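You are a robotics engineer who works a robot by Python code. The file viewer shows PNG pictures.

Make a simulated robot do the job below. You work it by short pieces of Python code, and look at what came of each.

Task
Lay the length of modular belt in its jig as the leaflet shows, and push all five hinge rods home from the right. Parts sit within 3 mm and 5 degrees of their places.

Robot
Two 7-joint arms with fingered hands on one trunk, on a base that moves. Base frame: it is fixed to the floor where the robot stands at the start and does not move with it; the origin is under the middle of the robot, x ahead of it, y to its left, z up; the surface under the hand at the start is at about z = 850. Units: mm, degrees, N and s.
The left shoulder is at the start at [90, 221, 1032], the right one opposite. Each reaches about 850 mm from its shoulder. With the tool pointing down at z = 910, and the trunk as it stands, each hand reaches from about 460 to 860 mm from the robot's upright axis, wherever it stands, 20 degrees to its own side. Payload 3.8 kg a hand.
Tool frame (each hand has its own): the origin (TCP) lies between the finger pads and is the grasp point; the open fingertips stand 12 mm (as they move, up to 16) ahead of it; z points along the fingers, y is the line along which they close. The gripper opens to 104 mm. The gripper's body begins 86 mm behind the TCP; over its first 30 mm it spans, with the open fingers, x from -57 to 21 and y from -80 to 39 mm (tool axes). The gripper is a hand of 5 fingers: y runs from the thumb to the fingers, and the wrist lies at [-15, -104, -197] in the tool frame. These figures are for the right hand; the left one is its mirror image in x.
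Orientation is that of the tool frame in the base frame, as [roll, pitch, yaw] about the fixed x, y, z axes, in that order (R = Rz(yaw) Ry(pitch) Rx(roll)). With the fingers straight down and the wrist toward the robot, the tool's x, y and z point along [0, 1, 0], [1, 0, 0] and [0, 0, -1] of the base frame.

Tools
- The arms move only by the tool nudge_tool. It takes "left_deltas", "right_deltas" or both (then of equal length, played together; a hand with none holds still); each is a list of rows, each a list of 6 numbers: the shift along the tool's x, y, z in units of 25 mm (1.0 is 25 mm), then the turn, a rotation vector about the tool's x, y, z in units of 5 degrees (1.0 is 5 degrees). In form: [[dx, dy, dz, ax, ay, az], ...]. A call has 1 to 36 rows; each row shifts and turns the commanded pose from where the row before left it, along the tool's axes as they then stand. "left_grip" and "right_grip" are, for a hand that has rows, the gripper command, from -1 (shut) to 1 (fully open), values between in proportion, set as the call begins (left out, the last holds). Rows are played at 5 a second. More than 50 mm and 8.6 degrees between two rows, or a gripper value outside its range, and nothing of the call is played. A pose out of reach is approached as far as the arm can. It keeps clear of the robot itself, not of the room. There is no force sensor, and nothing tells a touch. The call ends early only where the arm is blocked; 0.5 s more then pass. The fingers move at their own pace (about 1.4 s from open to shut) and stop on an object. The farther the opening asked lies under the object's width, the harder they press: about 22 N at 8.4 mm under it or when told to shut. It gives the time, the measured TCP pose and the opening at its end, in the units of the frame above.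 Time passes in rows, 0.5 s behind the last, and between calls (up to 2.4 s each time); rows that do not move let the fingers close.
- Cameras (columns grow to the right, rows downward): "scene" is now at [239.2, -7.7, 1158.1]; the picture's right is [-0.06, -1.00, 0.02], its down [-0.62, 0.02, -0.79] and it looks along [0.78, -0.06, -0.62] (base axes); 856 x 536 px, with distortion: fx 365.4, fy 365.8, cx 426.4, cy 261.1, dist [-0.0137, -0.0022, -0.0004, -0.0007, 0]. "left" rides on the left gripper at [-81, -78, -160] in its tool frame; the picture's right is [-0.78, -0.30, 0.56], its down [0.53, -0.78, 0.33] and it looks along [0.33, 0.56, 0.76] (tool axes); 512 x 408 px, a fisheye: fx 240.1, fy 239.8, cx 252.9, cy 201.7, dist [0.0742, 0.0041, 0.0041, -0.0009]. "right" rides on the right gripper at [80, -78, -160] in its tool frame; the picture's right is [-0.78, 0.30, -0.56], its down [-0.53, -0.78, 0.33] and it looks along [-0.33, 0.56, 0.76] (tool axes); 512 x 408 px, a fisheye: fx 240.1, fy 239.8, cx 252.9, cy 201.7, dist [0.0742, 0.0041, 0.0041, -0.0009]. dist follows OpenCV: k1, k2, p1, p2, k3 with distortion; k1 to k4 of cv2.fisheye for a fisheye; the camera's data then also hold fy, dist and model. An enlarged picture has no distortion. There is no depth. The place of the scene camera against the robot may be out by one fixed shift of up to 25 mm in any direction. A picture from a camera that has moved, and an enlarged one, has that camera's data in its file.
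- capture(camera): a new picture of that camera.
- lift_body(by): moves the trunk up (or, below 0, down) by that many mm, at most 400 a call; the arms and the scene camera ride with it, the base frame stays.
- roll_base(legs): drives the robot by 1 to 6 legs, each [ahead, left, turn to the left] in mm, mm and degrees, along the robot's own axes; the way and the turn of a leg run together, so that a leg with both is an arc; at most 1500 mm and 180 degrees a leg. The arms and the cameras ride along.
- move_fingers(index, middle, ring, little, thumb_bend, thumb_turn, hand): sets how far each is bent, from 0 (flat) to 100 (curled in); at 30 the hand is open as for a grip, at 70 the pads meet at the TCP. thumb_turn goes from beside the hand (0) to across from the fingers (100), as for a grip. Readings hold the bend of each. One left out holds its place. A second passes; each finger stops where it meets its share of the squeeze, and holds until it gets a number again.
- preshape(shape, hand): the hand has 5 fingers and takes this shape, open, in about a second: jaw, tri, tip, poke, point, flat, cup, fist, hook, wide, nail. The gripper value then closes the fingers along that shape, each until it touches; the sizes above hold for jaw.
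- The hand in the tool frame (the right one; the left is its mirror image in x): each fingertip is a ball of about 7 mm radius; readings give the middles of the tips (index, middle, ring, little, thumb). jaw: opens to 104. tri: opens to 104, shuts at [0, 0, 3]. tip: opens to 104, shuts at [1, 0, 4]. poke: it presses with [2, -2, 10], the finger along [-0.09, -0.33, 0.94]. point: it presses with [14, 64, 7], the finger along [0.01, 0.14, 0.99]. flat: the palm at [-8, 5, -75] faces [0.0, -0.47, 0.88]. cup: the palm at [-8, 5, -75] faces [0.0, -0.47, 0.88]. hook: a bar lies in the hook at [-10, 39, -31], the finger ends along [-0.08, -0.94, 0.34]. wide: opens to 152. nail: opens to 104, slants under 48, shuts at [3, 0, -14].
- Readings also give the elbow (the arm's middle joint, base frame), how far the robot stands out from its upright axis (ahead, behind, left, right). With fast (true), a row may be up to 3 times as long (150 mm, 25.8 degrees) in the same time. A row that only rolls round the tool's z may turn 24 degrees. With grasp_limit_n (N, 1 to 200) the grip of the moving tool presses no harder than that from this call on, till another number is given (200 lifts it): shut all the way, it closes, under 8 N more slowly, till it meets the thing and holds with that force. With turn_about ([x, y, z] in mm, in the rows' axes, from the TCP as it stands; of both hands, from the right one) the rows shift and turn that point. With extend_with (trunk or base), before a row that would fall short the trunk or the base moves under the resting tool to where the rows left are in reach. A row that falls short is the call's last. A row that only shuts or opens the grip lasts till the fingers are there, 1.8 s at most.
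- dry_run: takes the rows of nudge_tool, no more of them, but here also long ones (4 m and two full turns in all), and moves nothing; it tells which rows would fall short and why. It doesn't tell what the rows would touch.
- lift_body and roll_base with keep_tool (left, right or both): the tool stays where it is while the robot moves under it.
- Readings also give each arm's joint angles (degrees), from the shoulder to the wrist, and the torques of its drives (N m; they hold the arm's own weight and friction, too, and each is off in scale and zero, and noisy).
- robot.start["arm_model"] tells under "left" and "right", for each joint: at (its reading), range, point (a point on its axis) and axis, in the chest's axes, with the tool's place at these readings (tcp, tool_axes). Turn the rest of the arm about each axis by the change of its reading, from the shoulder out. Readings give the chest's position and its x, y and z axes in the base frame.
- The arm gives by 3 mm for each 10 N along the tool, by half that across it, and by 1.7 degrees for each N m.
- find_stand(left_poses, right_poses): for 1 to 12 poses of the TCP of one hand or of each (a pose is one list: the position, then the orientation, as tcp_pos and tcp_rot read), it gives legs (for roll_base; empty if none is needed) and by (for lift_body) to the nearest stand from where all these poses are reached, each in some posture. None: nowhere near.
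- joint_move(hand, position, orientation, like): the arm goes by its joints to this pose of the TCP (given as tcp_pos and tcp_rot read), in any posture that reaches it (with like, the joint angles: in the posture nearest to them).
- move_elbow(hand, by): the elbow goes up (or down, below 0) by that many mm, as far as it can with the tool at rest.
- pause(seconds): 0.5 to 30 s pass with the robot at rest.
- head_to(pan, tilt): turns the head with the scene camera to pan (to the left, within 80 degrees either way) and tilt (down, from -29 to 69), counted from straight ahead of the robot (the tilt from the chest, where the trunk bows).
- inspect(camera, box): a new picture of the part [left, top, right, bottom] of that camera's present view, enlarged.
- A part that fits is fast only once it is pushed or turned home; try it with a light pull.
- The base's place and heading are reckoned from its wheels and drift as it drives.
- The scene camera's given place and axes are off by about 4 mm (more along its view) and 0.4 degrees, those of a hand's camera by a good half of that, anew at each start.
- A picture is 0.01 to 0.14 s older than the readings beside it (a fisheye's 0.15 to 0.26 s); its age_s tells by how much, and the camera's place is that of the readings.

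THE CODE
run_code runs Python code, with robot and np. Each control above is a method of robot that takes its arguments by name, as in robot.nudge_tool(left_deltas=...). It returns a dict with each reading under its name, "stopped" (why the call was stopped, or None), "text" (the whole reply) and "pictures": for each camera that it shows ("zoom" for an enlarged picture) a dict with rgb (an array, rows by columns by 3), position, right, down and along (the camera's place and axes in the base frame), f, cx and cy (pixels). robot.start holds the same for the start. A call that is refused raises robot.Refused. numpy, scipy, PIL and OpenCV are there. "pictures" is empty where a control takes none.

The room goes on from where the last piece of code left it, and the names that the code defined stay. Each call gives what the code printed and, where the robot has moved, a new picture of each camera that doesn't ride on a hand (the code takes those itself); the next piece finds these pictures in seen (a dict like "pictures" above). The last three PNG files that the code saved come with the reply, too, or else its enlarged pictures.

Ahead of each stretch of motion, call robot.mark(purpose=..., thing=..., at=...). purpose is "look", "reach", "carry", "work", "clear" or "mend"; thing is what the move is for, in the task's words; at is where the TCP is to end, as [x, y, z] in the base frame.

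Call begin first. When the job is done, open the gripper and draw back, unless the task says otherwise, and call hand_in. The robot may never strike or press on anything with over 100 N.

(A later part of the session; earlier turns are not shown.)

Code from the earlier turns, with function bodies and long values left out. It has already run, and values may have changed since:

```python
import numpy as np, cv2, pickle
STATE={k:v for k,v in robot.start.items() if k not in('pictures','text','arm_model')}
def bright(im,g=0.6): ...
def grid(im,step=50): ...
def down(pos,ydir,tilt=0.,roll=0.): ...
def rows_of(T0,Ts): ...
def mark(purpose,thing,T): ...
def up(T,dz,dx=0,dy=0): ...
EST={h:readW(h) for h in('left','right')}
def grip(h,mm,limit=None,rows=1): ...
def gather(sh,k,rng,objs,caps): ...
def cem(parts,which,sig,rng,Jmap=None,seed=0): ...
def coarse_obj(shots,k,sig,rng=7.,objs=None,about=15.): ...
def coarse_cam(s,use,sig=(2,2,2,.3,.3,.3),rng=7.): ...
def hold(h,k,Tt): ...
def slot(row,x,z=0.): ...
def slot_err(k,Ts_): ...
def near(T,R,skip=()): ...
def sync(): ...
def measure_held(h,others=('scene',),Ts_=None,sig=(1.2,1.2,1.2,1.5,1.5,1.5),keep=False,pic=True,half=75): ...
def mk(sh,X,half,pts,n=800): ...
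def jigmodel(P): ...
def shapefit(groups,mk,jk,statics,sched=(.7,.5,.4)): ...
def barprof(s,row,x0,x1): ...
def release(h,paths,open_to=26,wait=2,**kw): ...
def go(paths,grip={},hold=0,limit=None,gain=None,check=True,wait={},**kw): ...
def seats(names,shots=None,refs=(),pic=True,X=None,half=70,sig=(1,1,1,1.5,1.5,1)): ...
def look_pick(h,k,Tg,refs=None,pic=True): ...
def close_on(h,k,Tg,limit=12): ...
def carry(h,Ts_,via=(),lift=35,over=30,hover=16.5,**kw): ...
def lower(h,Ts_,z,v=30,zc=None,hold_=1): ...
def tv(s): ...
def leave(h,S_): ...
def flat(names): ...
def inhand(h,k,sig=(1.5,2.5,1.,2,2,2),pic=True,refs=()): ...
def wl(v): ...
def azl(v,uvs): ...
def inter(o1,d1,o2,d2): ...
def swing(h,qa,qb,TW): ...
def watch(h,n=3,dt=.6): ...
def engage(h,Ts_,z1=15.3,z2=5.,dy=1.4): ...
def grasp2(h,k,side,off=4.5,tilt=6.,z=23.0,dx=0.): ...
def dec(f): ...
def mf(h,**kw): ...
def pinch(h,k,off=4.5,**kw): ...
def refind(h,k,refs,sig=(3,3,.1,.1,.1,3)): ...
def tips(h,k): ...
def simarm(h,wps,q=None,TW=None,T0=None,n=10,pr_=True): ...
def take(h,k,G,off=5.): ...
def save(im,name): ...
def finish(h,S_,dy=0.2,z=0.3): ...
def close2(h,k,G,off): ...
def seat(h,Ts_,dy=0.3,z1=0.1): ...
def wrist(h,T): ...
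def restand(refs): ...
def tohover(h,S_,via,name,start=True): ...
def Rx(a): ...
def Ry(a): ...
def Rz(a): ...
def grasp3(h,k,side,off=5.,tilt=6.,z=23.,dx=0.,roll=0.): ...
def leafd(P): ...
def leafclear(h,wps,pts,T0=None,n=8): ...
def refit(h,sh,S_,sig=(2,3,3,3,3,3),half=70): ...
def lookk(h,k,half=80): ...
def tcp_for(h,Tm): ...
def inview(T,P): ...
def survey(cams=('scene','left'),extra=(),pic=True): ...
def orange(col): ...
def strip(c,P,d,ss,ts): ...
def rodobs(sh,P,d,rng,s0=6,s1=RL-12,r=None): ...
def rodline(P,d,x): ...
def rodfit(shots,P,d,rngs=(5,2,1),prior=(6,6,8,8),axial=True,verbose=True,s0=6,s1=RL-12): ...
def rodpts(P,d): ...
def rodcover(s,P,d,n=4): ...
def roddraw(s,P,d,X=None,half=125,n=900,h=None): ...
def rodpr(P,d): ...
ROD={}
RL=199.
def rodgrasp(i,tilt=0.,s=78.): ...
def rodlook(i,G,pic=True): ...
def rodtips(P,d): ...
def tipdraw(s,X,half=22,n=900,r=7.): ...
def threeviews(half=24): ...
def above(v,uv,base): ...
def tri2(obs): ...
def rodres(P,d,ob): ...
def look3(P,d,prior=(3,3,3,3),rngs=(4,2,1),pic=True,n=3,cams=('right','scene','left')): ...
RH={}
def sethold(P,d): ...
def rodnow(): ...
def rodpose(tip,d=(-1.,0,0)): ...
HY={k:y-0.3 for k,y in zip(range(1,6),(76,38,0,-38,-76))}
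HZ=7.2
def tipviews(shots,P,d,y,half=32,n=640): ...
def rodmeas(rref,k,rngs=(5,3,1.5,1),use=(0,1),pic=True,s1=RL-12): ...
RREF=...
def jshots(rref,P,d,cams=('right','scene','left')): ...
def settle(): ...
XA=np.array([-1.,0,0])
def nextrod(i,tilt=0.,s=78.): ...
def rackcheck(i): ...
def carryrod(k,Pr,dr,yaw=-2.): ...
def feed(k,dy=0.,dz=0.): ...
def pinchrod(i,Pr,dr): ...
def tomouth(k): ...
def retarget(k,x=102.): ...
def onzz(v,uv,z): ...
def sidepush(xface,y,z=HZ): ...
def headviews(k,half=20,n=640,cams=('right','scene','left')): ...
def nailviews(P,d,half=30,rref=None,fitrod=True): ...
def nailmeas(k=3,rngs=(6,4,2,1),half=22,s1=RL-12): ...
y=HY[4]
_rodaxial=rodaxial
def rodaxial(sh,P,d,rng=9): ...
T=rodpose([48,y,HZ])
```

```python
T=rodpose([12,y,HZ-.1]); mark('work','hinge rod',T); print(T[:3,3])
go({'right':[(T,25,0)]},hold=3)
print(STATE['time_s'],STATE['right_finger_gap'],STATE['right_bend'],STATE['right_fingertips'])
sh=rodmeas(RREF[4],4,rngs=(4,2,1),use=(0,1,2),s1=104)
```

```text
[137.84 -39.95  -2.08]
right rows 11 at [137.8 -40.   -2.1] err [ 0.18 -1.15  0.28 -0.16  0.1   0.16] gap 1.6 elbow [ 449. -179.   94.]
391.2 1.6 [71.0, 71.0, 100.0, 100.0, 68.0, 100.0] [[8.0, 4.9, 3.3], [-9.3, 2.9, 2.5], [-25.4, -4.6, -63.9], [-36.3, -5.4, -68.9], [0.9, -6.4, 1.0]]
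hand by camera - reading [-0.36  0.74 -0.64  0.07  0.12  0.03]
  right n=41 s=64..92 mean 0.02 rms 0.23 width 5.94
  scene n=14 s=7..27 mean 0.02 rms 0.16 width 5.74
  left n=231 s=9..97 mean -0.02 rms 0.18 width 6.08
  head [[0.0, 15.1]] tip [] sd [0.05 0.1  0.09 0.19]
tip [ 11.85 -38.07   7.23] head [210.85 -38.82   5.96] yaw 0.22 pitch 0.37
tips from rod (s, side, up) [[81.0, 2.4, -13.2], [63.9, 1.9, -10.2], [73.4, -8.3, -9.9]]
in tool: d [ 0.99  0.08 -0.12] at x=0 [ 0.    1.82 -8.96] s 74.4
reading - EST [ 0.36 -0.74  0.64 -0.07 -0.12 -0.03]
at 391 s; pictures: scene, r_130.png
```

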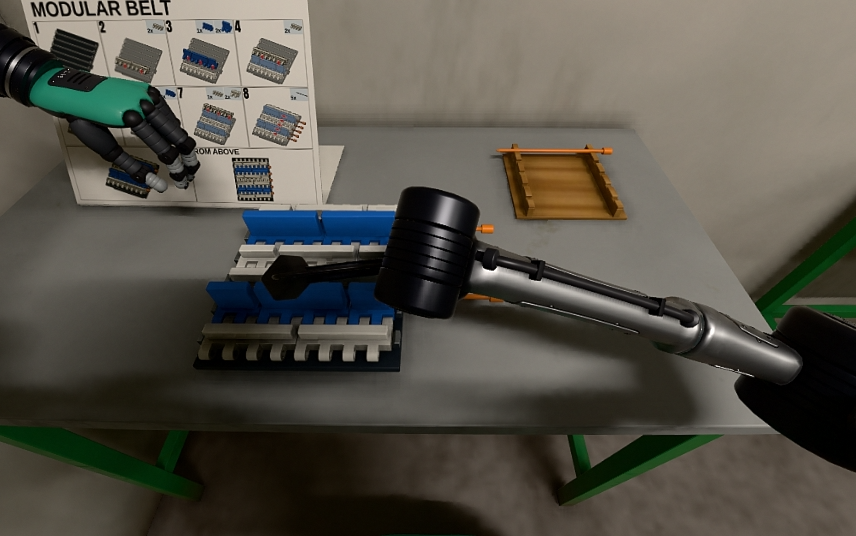

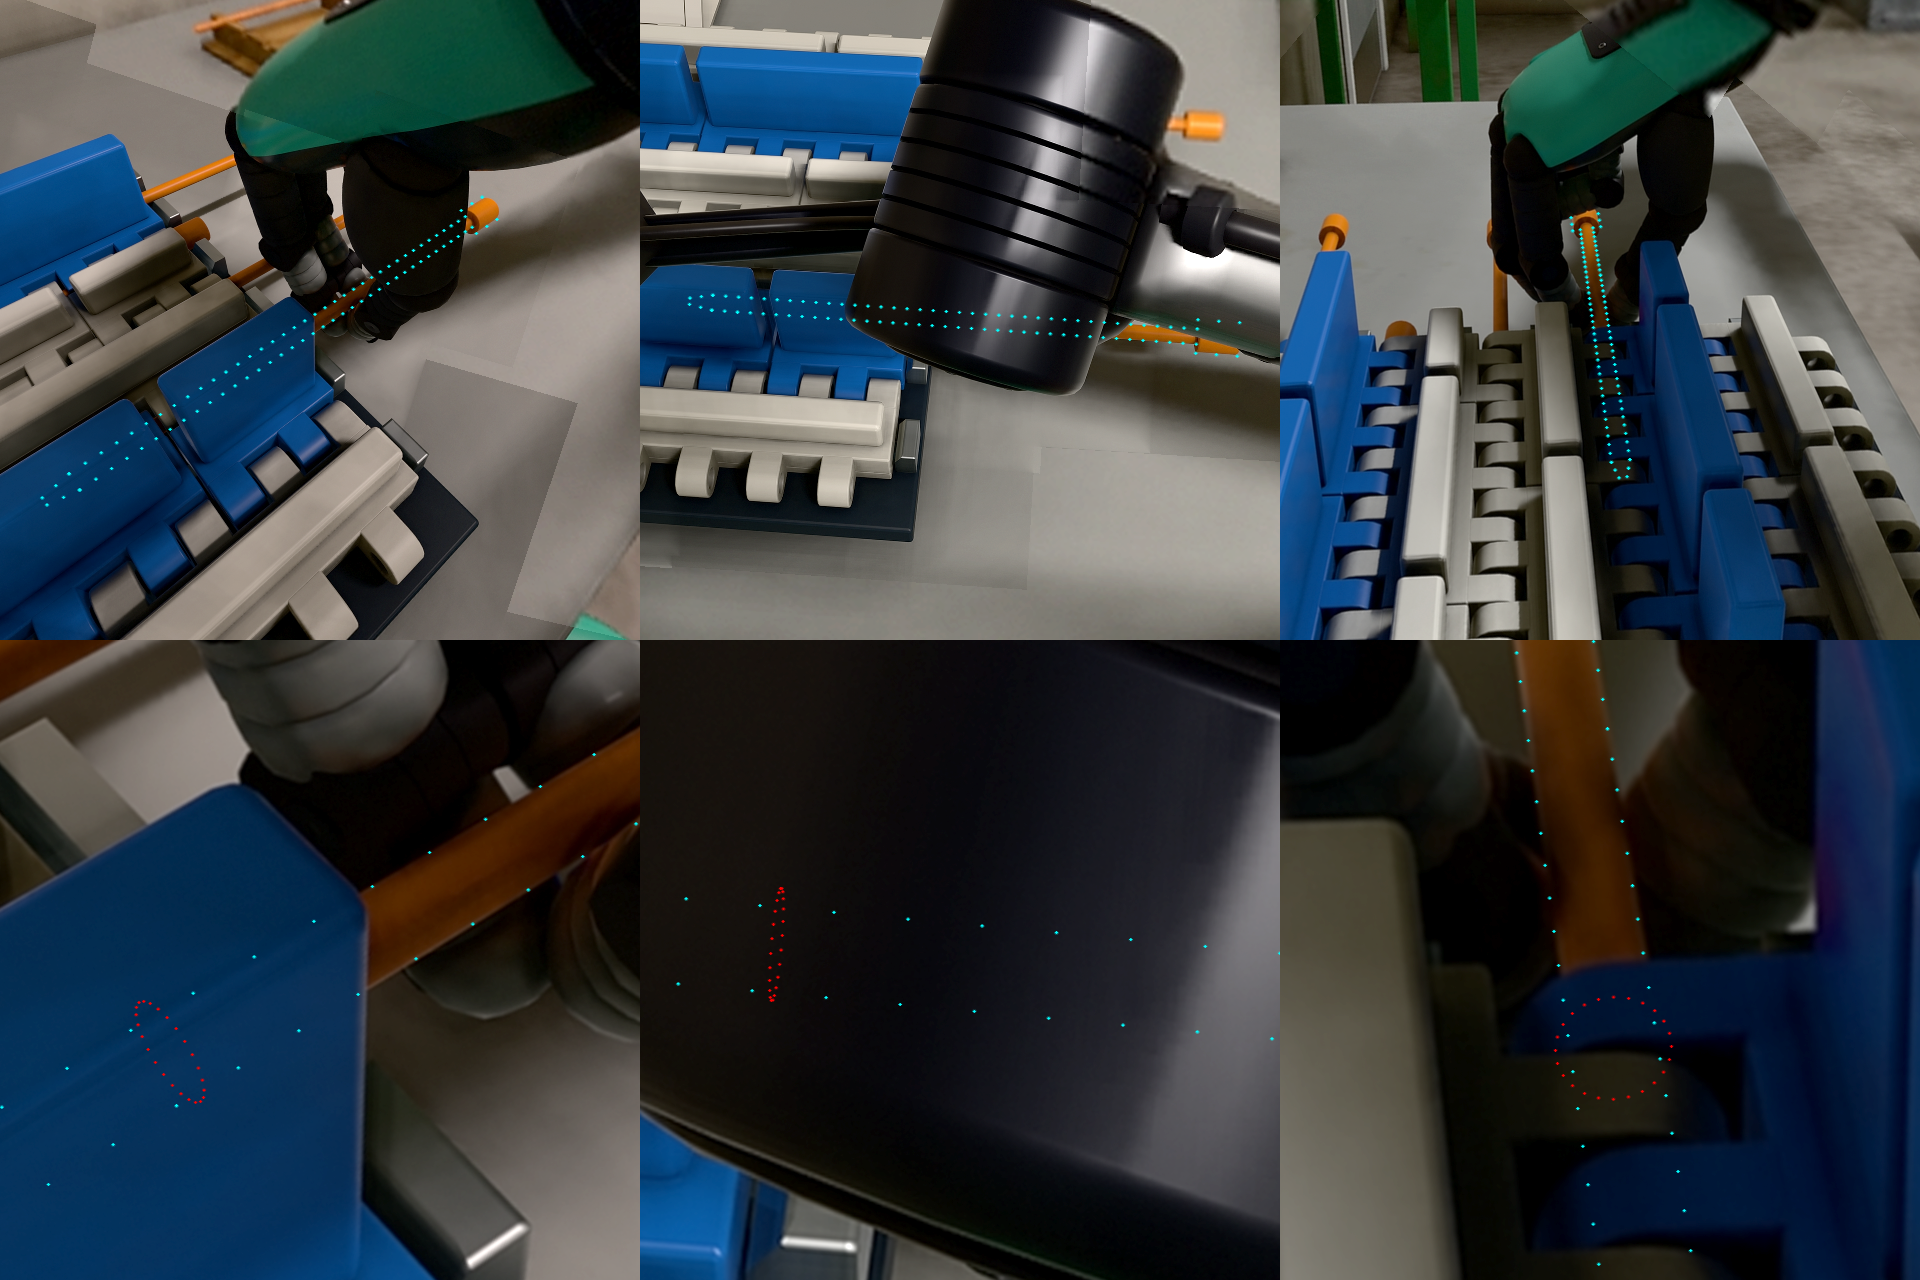

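```python
ROD[5]=(np.array([460.,307.2,-17.4]),XA); RTOOL=np.array([0,1.2,-5.5])
E=EST['right']
for tl in(0,-4,-8,-12):
    G=rodgrasp(5,tl,s=74.); W=[up(E,36,4,1),up(G,50),up(G,20),G]
    rows=rows_of(E,W); r=robot.dry_run(right_deltas=rows); print(tl,G[:3,2].round(2),r['text'][:260].replace('\n',' | '))
```

```text
0 [ 0.  0. -1.] every row is in reach | right fingertips at the last pose, as now bent (base frame): [[787.0, -515.0, 872.0], [779.0, -530.0, 872.0], [765.0, -541.0, 939.0], [759.0, -552.0, 944.0], [775.0, -517.0, 874.0]]
-4 [ 0.    0.07 -1.  ] every row is in reach | right fingertips at the last pose, as now bent (base frame): [[788.0, -515.0, 873.0], [779.0, -530.0, 872.0], [761.0, -539.0, 939.0], [755.0, -550.0, 944.0], [775.0, -517.0, 874.0]]
-8 [ 0.    0.14 -0.99] every row is in reach | right fingertips at the last pose, as now bent (base frame): [[788.0, -515.0, 873.0], [780.0, -530.0, 873.0], [758.0, -538.0, 938.0], [751.0, -548.0, 943.0], [775.0, -517.0, 873.0]]
-12 [ 0.    0.21 -0.98] every row is in reach | right fingertips at the last pose, as now bent (base frame): [[789.0, -516.0, 873.0], [780.0, -530.0, 873.0], [754.0, -536.0, 937.0], [747.0, -546.0, 941.0], [776.0, -518.0, 873.0]]
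at 391 s; pictures: scene
```

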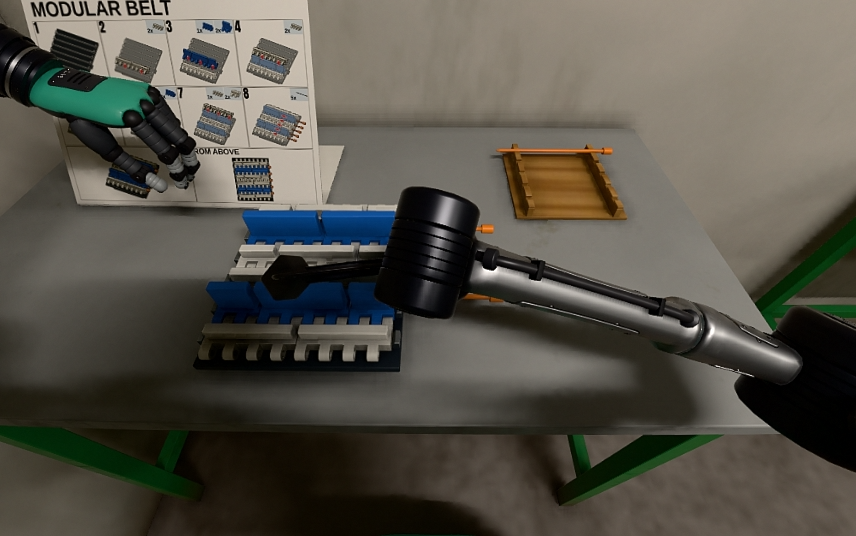

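```python
G=rodgrasp(5,-5,s=74.); A=up(E,38,4,1.5); print(G[:3,3])
mark('clear','hinge rod',A)
go({'right':[(up(E,14,1,1.5),45,4),(A,80,0)]},grip={'right':16},wait={'right':2})
mark('reach','hinge rod',G)
go({'right':[(up(G,52),200,30),(up(G,20),70,5),(G,30,0)]},hold=3)
Pr,dr,s3=rackcheck(5)
```

```text
[386.   306.48 -22.98]
right rows 6 at [141.7 -38.9  35.6] err [ 0.88  0.91  1.64  0.03 -0.11  0.08] gap 16.9 elbow [ 442. -170.  103.]
right rows 21 at [386.  306.5 -23. ] err [ 1.5  -0.95  2.28  0.2  -0.5   0.11] gap 16.9 elbow [ 446. -141.  171.]
  right n=133 s=54..184 mean 0.04 rms 0.19 width 5.90
  scene n=204 s=7..184 mean 0.09 rms 0.18 width 5.89
  left n=86 s=29..102 mean -0.17 rms 0.32 width 5.69
  head [[0.9, 14.5], [0.9, 14.4]] tip [-1.3, -0.7, -0.7] sd [0.06 0.06 0.11 0.08]
tip [261.71 306.75 -17.52] head [460.71 306.61 -17.49] yaw 0.04 pitch -0.01
tips from rod (s, side, up) [[83.6, 13.7, -7.4], [65.5, 14.3, -7.1], [73.6, -17.0, -8.8]]
reading [387.5 305.5 -20.7] EST [386.8 306.  -21.8] 16.9 [[9.6, 14.0, 4.3], [-8.5, 14.6, 4.1], [-24.9, -6.3, -54.9], [-36.4, -7.6, -61.9], [-0.3, -16.7, 3.0]]
at 398 s; pictures: scene, tp_131.png
```

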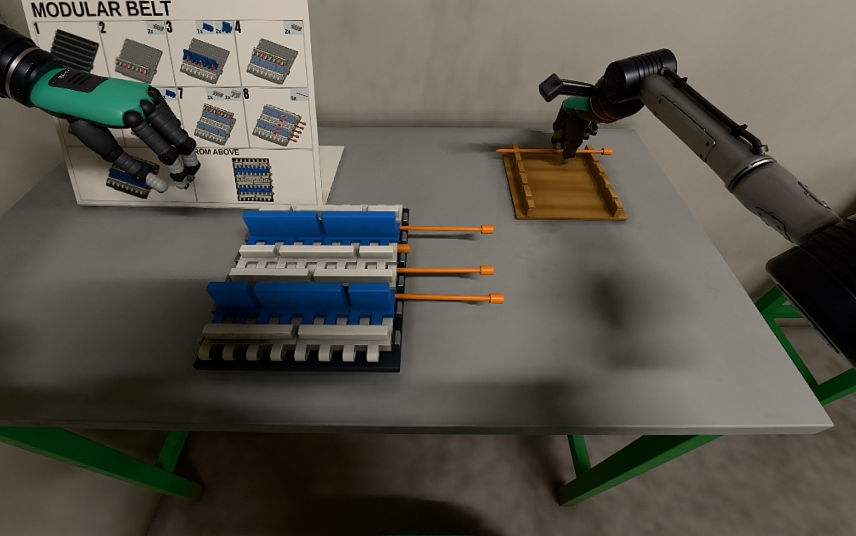

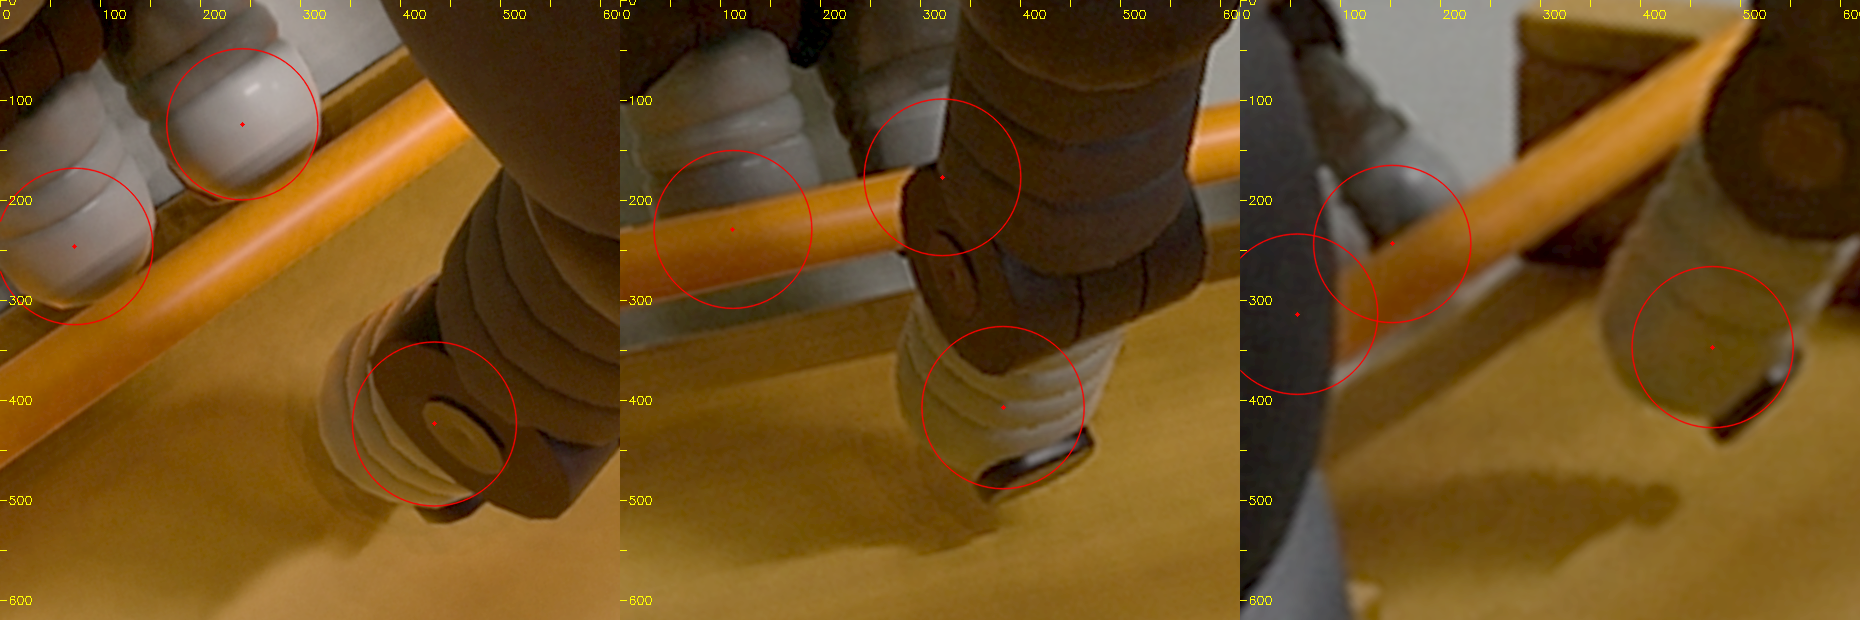

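```python
ROD[5]=(Pr,dr); mark('reach','hinge rod',EST['right'])
grip('right',0,limit=5,rows=5)
s3=threeviews()
for s in s3: rodcover(s,Pr,dr+[0,0,.05],n=3)
Pr,dr=rodfit(s3,Pr,dr,rngs=(8,6,4,2,1),prior=(3,6,6,10)); print(rodpr(Pr,dr)); rodtips(Pr,dr); sethold(Pr,dr)
save(np.hstack([roddraw(s,Pr,dr,n=640) for s in s3]),'r.png')
```

```text
t 399.8 gap 0.0 [70.0, 71.0, 100.0, 100.0, 70.0, 100.0] [[8.9, 1.9, 4.2], [-8.3, 0.7, 3.3], [-25.0, -7.2, -62.3], [-36.5, -6.4, -68.4], [0.2, -6.2, 2.7]]
  right n=121 s=62..184 mean 0.00 rms 0.13 width 5.64
  scene n=211 s=7..184 mean 0.01 rms 0.10 width 5.77
  left n=11 s=17..72 mean -0.53 rms 0.73 width 6.34
  head [] tip [-4.4, -2.6, -2.6] sd [0.06 0.05 0.17 0.13]
tip [266.8  289.65  19.43] head [460.58 309.69 -21.17] yaw -5.90 pitch 11.77
tips from rod (s, side, up) [[79.7, 7.1, -21.4], [63.3, 4.1, -17.1], [72.2, -1.9, -19.1]]
in tool: d [ 0.97 -0.08 -0.22] at x=0 [  0.    -2.51 -16.44] s 75.9
at 400 s; pictures: scene, tp_132.png, r_133.png
```

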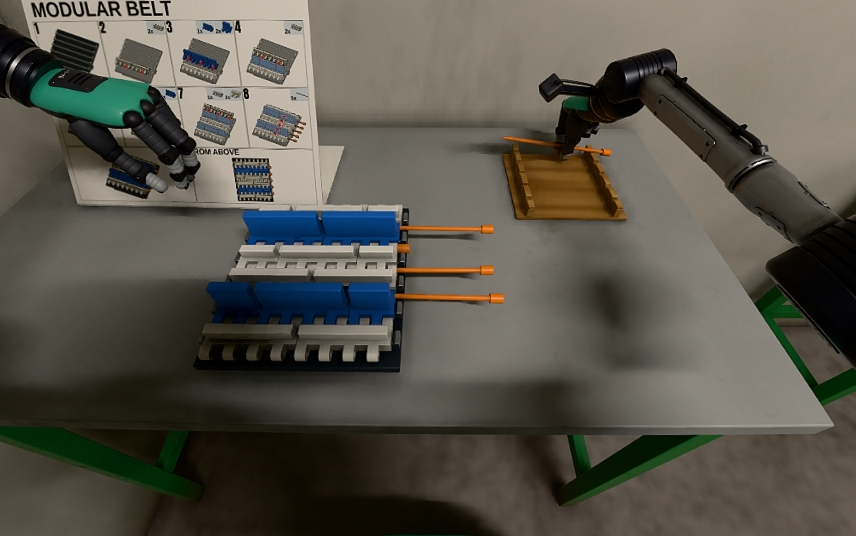

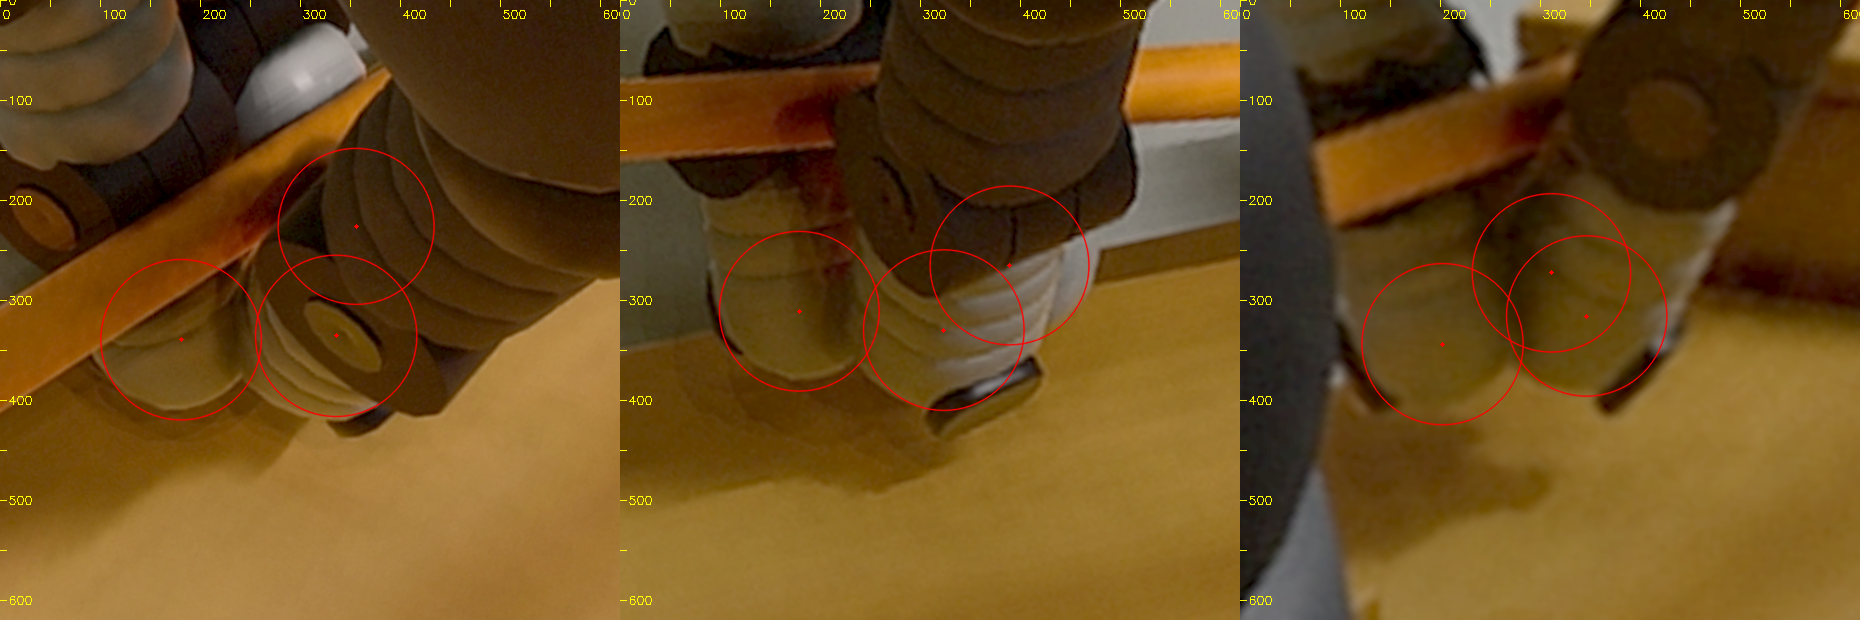

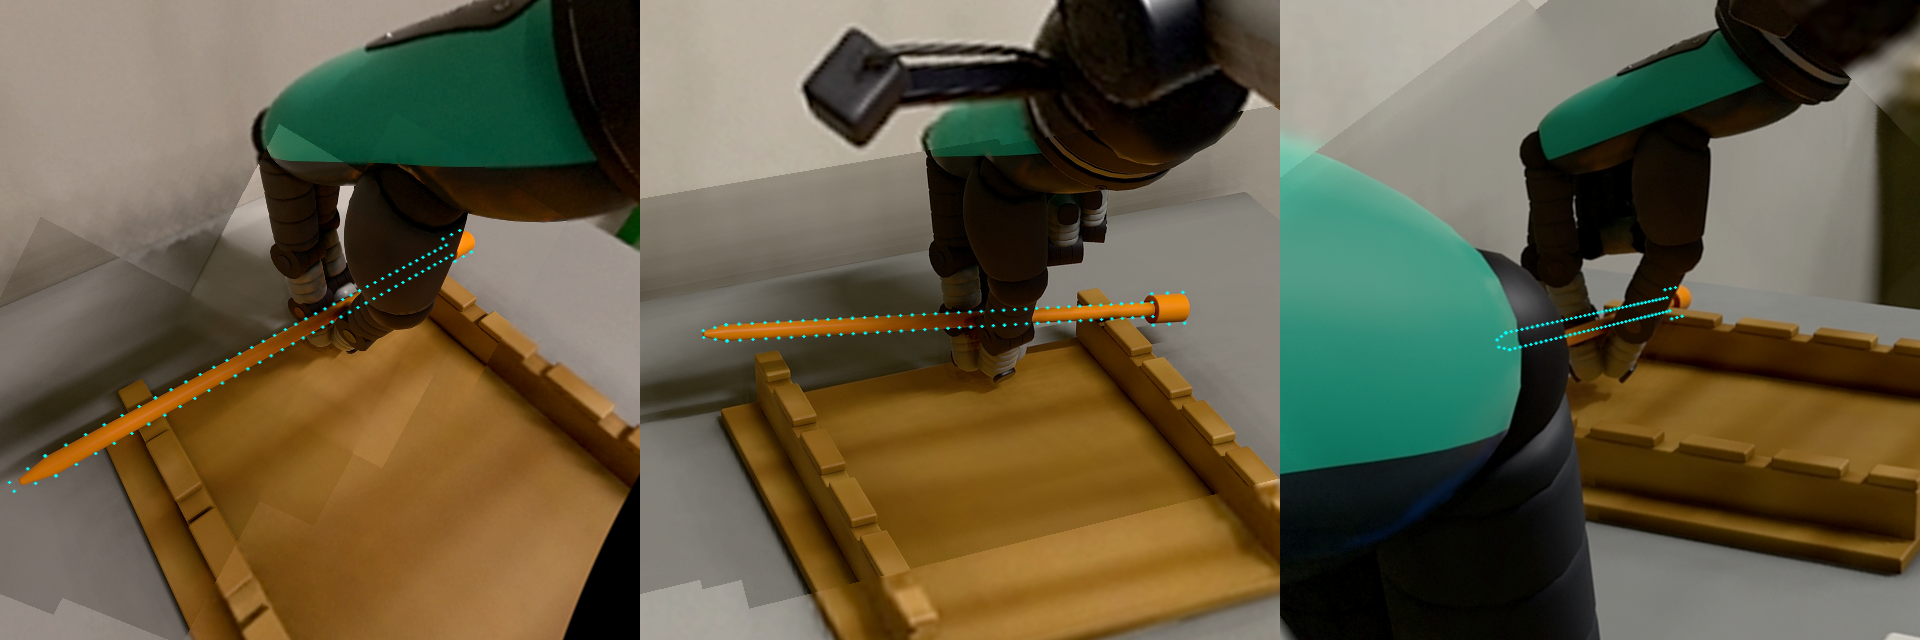

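```python
tipg=Pr+dr*RL
for s in s3[:2]: s.cover(np.array([tipg+[a,b,c] for a in(-20,20) for b in(-20,20) for c in(-20,20)]))
vt=[s.view(tipg,18,620) for s in s3[:2]]; vh=[s.view(np.array([448,307,-18.]),26,620) for s in s3[1:]]
save(np.vstack([np.hstack([grid(bright(v['rgb'],.7)) for v in vv]) for vv in(vt,vh)]),'n.png')
```

```text
at 400 s; pictures: n_134.png
```

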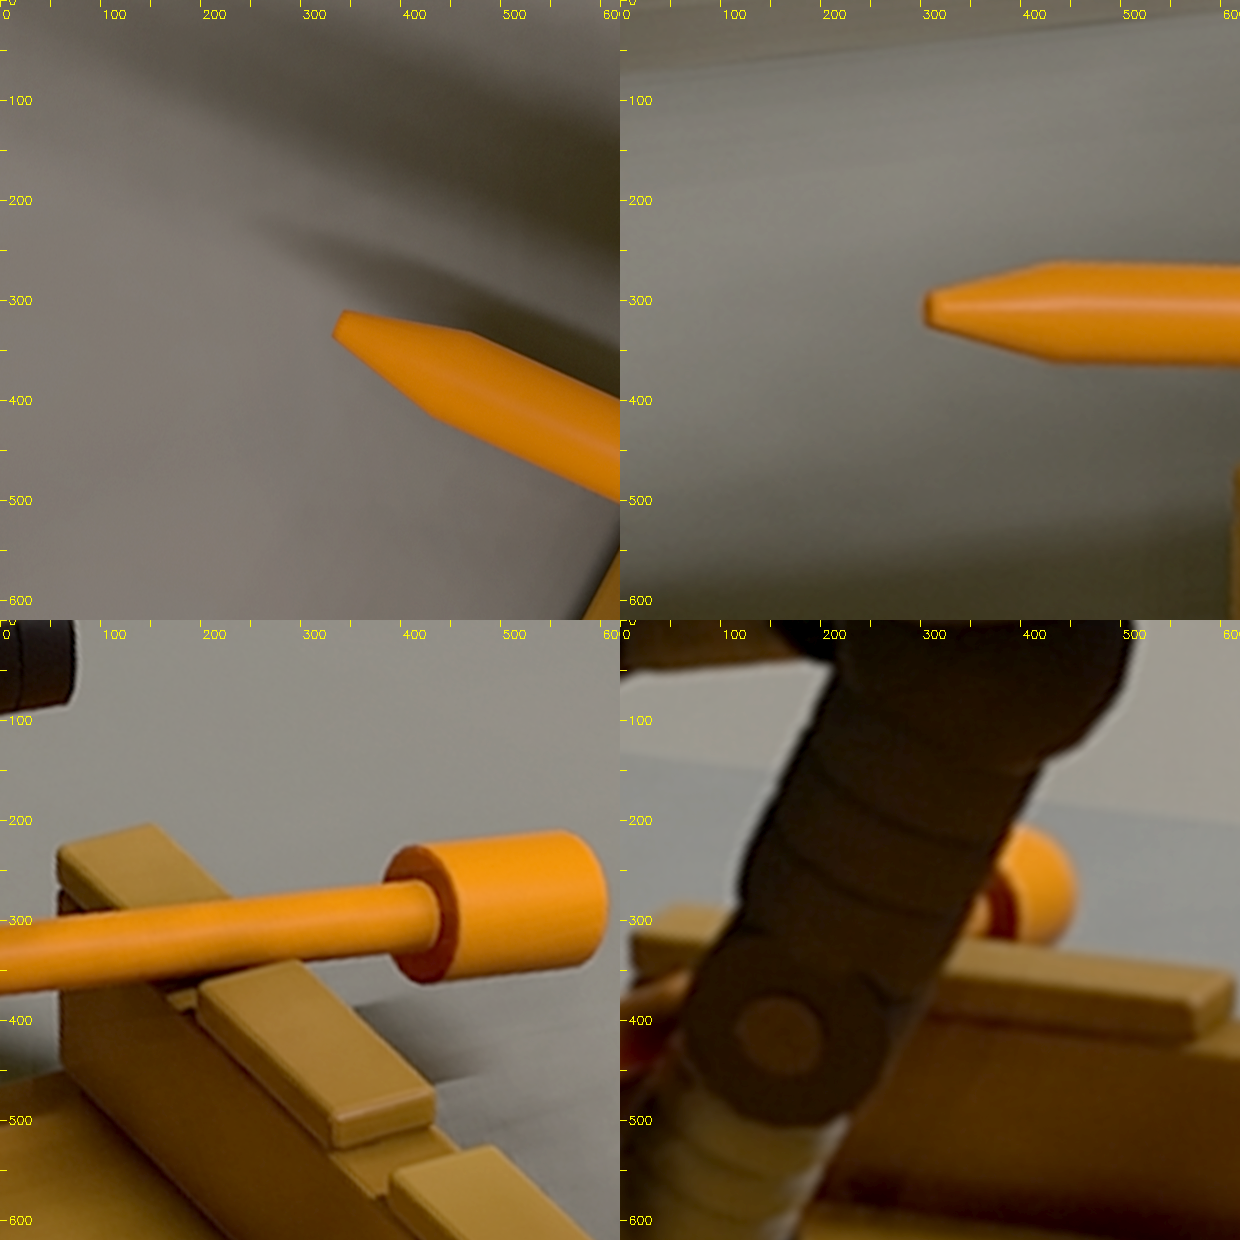

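```python
def rodpose2(tip,d,tilt):
    T=rodpose(tip,d); d=np.array(d,float)/np.linalg.norm(d); from scipy.spatial.transform import Rotation as _R
    R=_R.from_rotvec(-d*np.radians(-tilt)).as_matrix(); O=np.eye(4); O[:3,:3]=R; O[:3,3]=np.array(tip)-R@np.array(tip); return O@T
P,d=rodnow(); g=P+d*72; d2=np.array([-1,-.035,.02]); d2/=np.linalg.norm(d2)
T=rodpose2(g+[0,-2,8]+d2*(RL-72),d2,-5); print(T.round(3)); print(EST['right'].round(3)); mark('carry','hinge rod',T)
go({'right':[(T,30,0)]},hold=3)
print(STATE['time_s'],STATE['right_finger_gap'],STATE['right_bend'],STATE['right_fingertips'])
Pr,dr,s3=look3(*rodnow(),rngs=(8,6,4,2,1),prior=(3,6,6,10)); sethold(Pr,dr)
```

```text
[[ -0.98   0.05   0.19 389.89]
 [  0.07   0.99   0.09 304.31]
 [ -0.19   0.1   -0.98 -14.2 ]
 [  0.     0.     0.     1.  ]]
[[ -1.    -0.     0.   386.75]
 [ -0.     1.     0.09 306.01]
 [ -0.     0.09  -1.   -21.84]
 [  0.     0.     0.     1.  ]]
right rows 14 at [389.9 304.3 -14.2] err [ 0.96 -0.49  0.9  -0.13 -0.16  0.  ] gap 0.0 elbow [ 445. -137.  175.]
402.8 0.0 [70.0, 71.0, 100.0, 100.0, 70.0, 100.0] [[8.9, 1.9, 4.2], [-7.8, 2.8, 3.0], [-25.1, -4.8, -64.1], [-36.9, -5.5, -69.0], [0.2, -6.2, 2.7]]
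  right n=92 s=54..184 mean 0.10 rms 0.23 width 5.90
  scene n=145 s=7..184 mean -0.14 rms 0.21 width 5.70
  left n=77 s=14..139 mean 0.15 rms 0.33 width 6.18
  head [[-11.9, 14.1], [-11.9, 14.2]] tip [] sd [0.06 0.04 0.22 0.14]
tip [279.67 295.64  34.18] head [469.14 306.93 -25.6 ] yaw -3.41 pitch 17.48
tips from rod (s, side, up) [[84.6, 5.4, -20.6], [70.6, 4.1, -11.5], [78.3, -3.8, -16.2]]
in tool: d [ 0.87 -0.07 -0.48] at x=0 [  0.    -0.9  -14.97] s 86.3
at 403 s; pictures: scene, r_135.png
```

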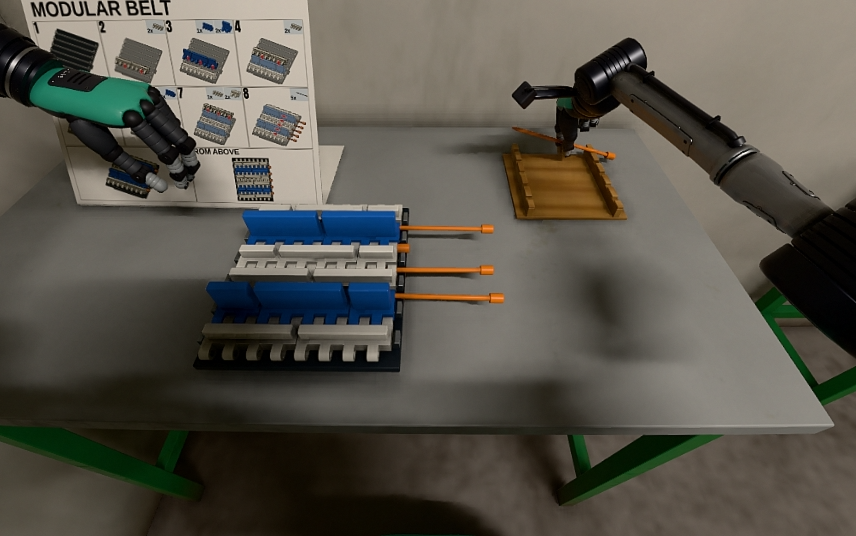

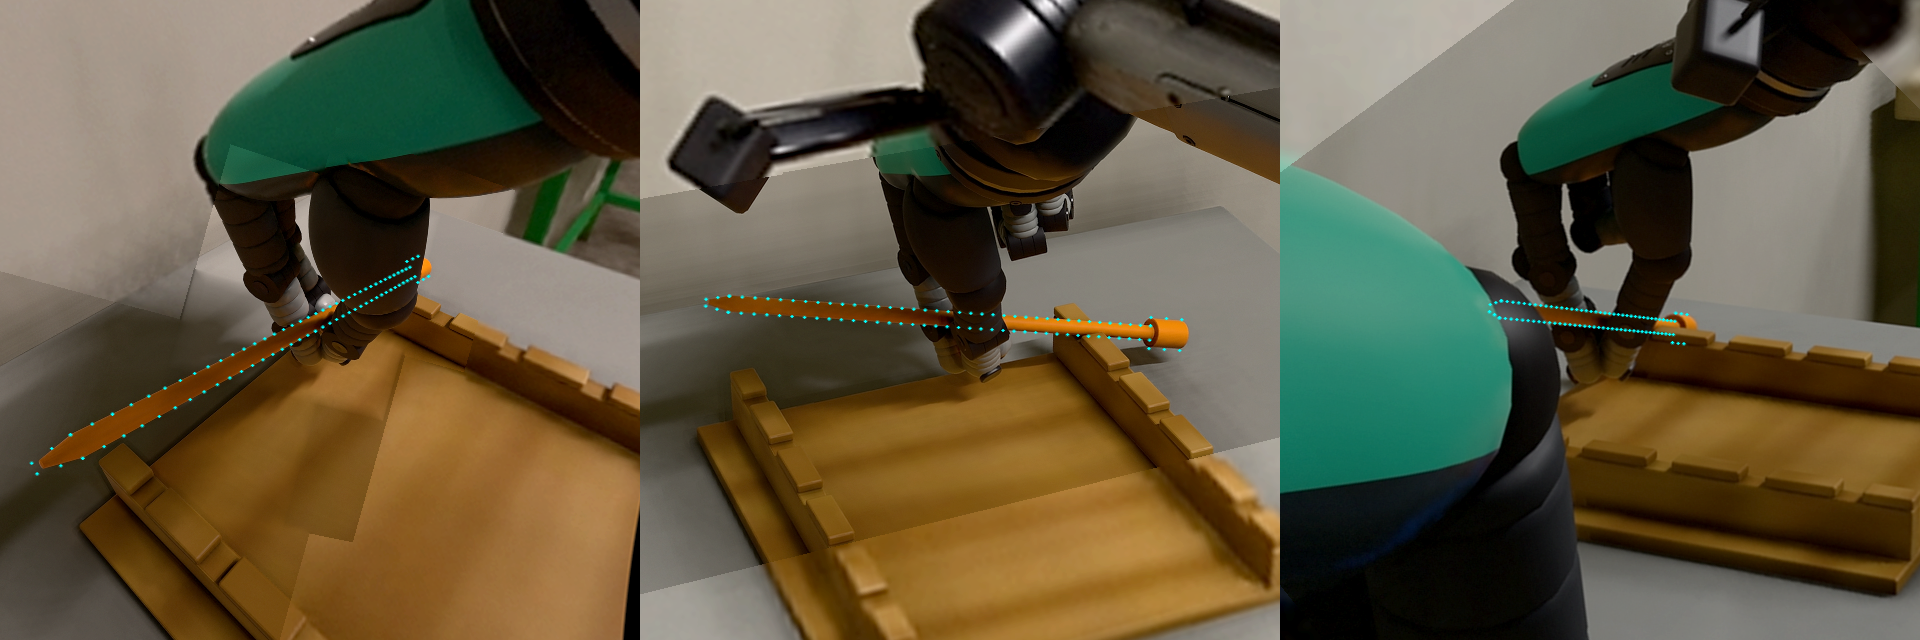

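```python
T=down([389.,306.3,-23.3],90,-5); mark('mend','hinge rod',T)
go({'right':[(T,35,0)]},hold=2)
print(STATE['time_s'],STATE['right_finger_gap'],STATE['right_bend'],STATE['right_fingertips'])
d0=np.array([-1,-.06,.18]); d0/=np.linalg.norm(d0)
Pr,dr,s3=look3(np.array([469,308,-21.5]),d0,rngs=(8,6,4,2,1),prior=(3,6,6,10)); sethold(Pr,dr)
for x_ in(442,389,300): print(x_,(Pr+dr*(x_-Pr[0])/dr[0]).round(1))
```

```text
right rows 12 at [389.  306.3 -23.3] err [0.25 0.75 1.   0.3  0.2  0.01] gap 0.0 elbow [ 451. -140.  165.]
405.3 0.0 [70.0, 71.0, 100.0, 100.0, 70.0, 100.0] [[8.9, 1.9, 4.2], [-7.8, 2.8, 3.0], [-25.1, -4.8, -64.1], [-36.9, -5.5, -69.0], [0.2, -6.2, 2.7]]
  right n=92 s=69..182 mean -0.01 rms 0.26 width 5.97
  scene n=153 s=7..182 mean 0.04 rms 0.09 width 5.81
  left n=68 s=27..132 mean -0.07 rms 0.20 width 6.26
  head [[-11.3, 14.4], [-9.4, 14.1]] tip [-10.1, -9.5, -9.4] sd [0.07 0.05 0.18 0.13]
tip [282.65 294.48  10.19] head [477.69 312.97 -24.68] yaw -5.42 pitch 10.09
tips from rod (s, side, up) [[95.6, 4.8, -19.7], [79.4, 4.0, -15.5], [88.0, -4.2, -17.5]]
in tool: d [ 0.98 -0.08 -0.18] at x=0 [  0.    -0.47 -14.57] s 90.5
442 [442.  309.6 -18.3]
389 [389.  304.6  -8.8]
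300 [300.  296.1   7.1]
at 405 s; pictures: scene, r_136.png
```

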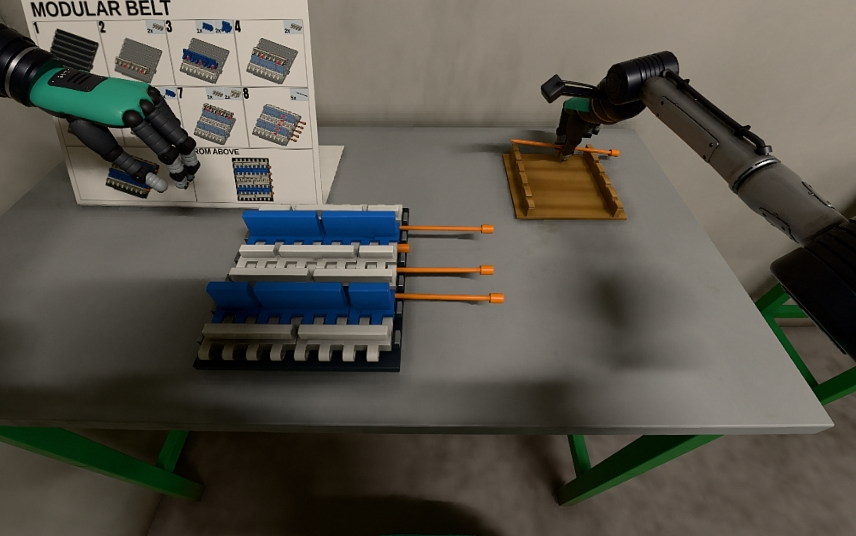

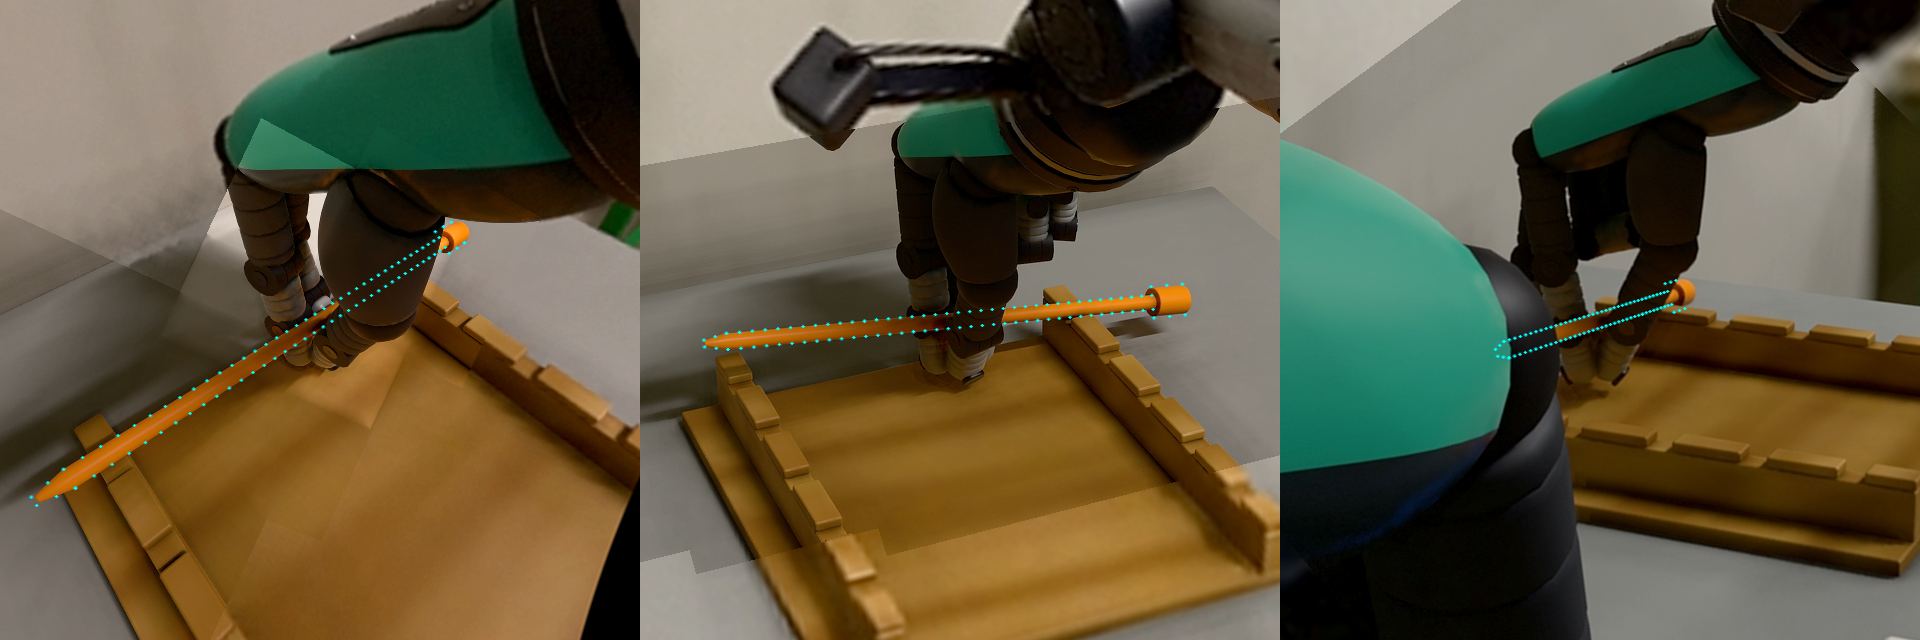

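```python
mark('mend','hinge rod',EST['right'])
mf('right',index=68,middle=68); settle()
Pr,dr,s3=look3(np.array([479,307.5,-17.4]),XA,rngs=(8,5,2,1),prior=(3,6,6,10)); sethold(Pr,dr)
print(STATE['time_s'],STATE['right_finger_gap'],STATE['right_bend'],STATE['right_fingertips'])
for x_ in(442,389,300): print(x_,(Pr+dr*(x_-Pr[0])/dr[0]).round(1))
```

```text
t 406.6 gap 0.0 [66.0, 68.0, 100.0, 100.0, 71.0, 100.0] [[8.1, 9.3, 5.1], [-7.2, 9.9, 4.0], [1.1, -0.7, 0.8]]
  right n=104 s=7..184 mean -0.01 rms 0.11 width 6.00
  scene n=152 s=7..184 mean 0.06 rms 0.15 width 5.72
  left n=58 s=7..109 mean -0.09 rms 0.37 width 6.18
  head [[0.7, 14.0], [0.7, 14.3], [0.7, 14.0], [0.7, 14.3]] tip [-0.8, -0.6, -0.7] sd [0.07 0.05 0.14 0.11]
tip [280.02 320.25  -3.18] head [477.68 305.9  -21.22] yaw 4.15 pitch 5.20
tips from rod (s, side, up) [[96.5, 4.3, -13.8], [77.7, 4.5, -12.4], [87.4, -6.3, -11.7]]
in tool: d [ 0.99  0.08 -0.08] at x=0 [ 0.    6.91 -9.61] s 89.3
407.2 0.0 [67.0, 68.0, 100.0, 100.0, 71.0, 100.0] [[8.1, 10.6, 3.9], [-10.7, 9.5, 4.1], [-25.1, -4.8, -64.1], [-36.9, -5.5, -69.0], [-0.4, -0.4, 1.6]]
442 [442.  308.5 -18. ]
389 [389.  312.3 -13.1]
300 [300.  318.8  -5. ]
at 407 s; pictures: scene, r_137.png
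```

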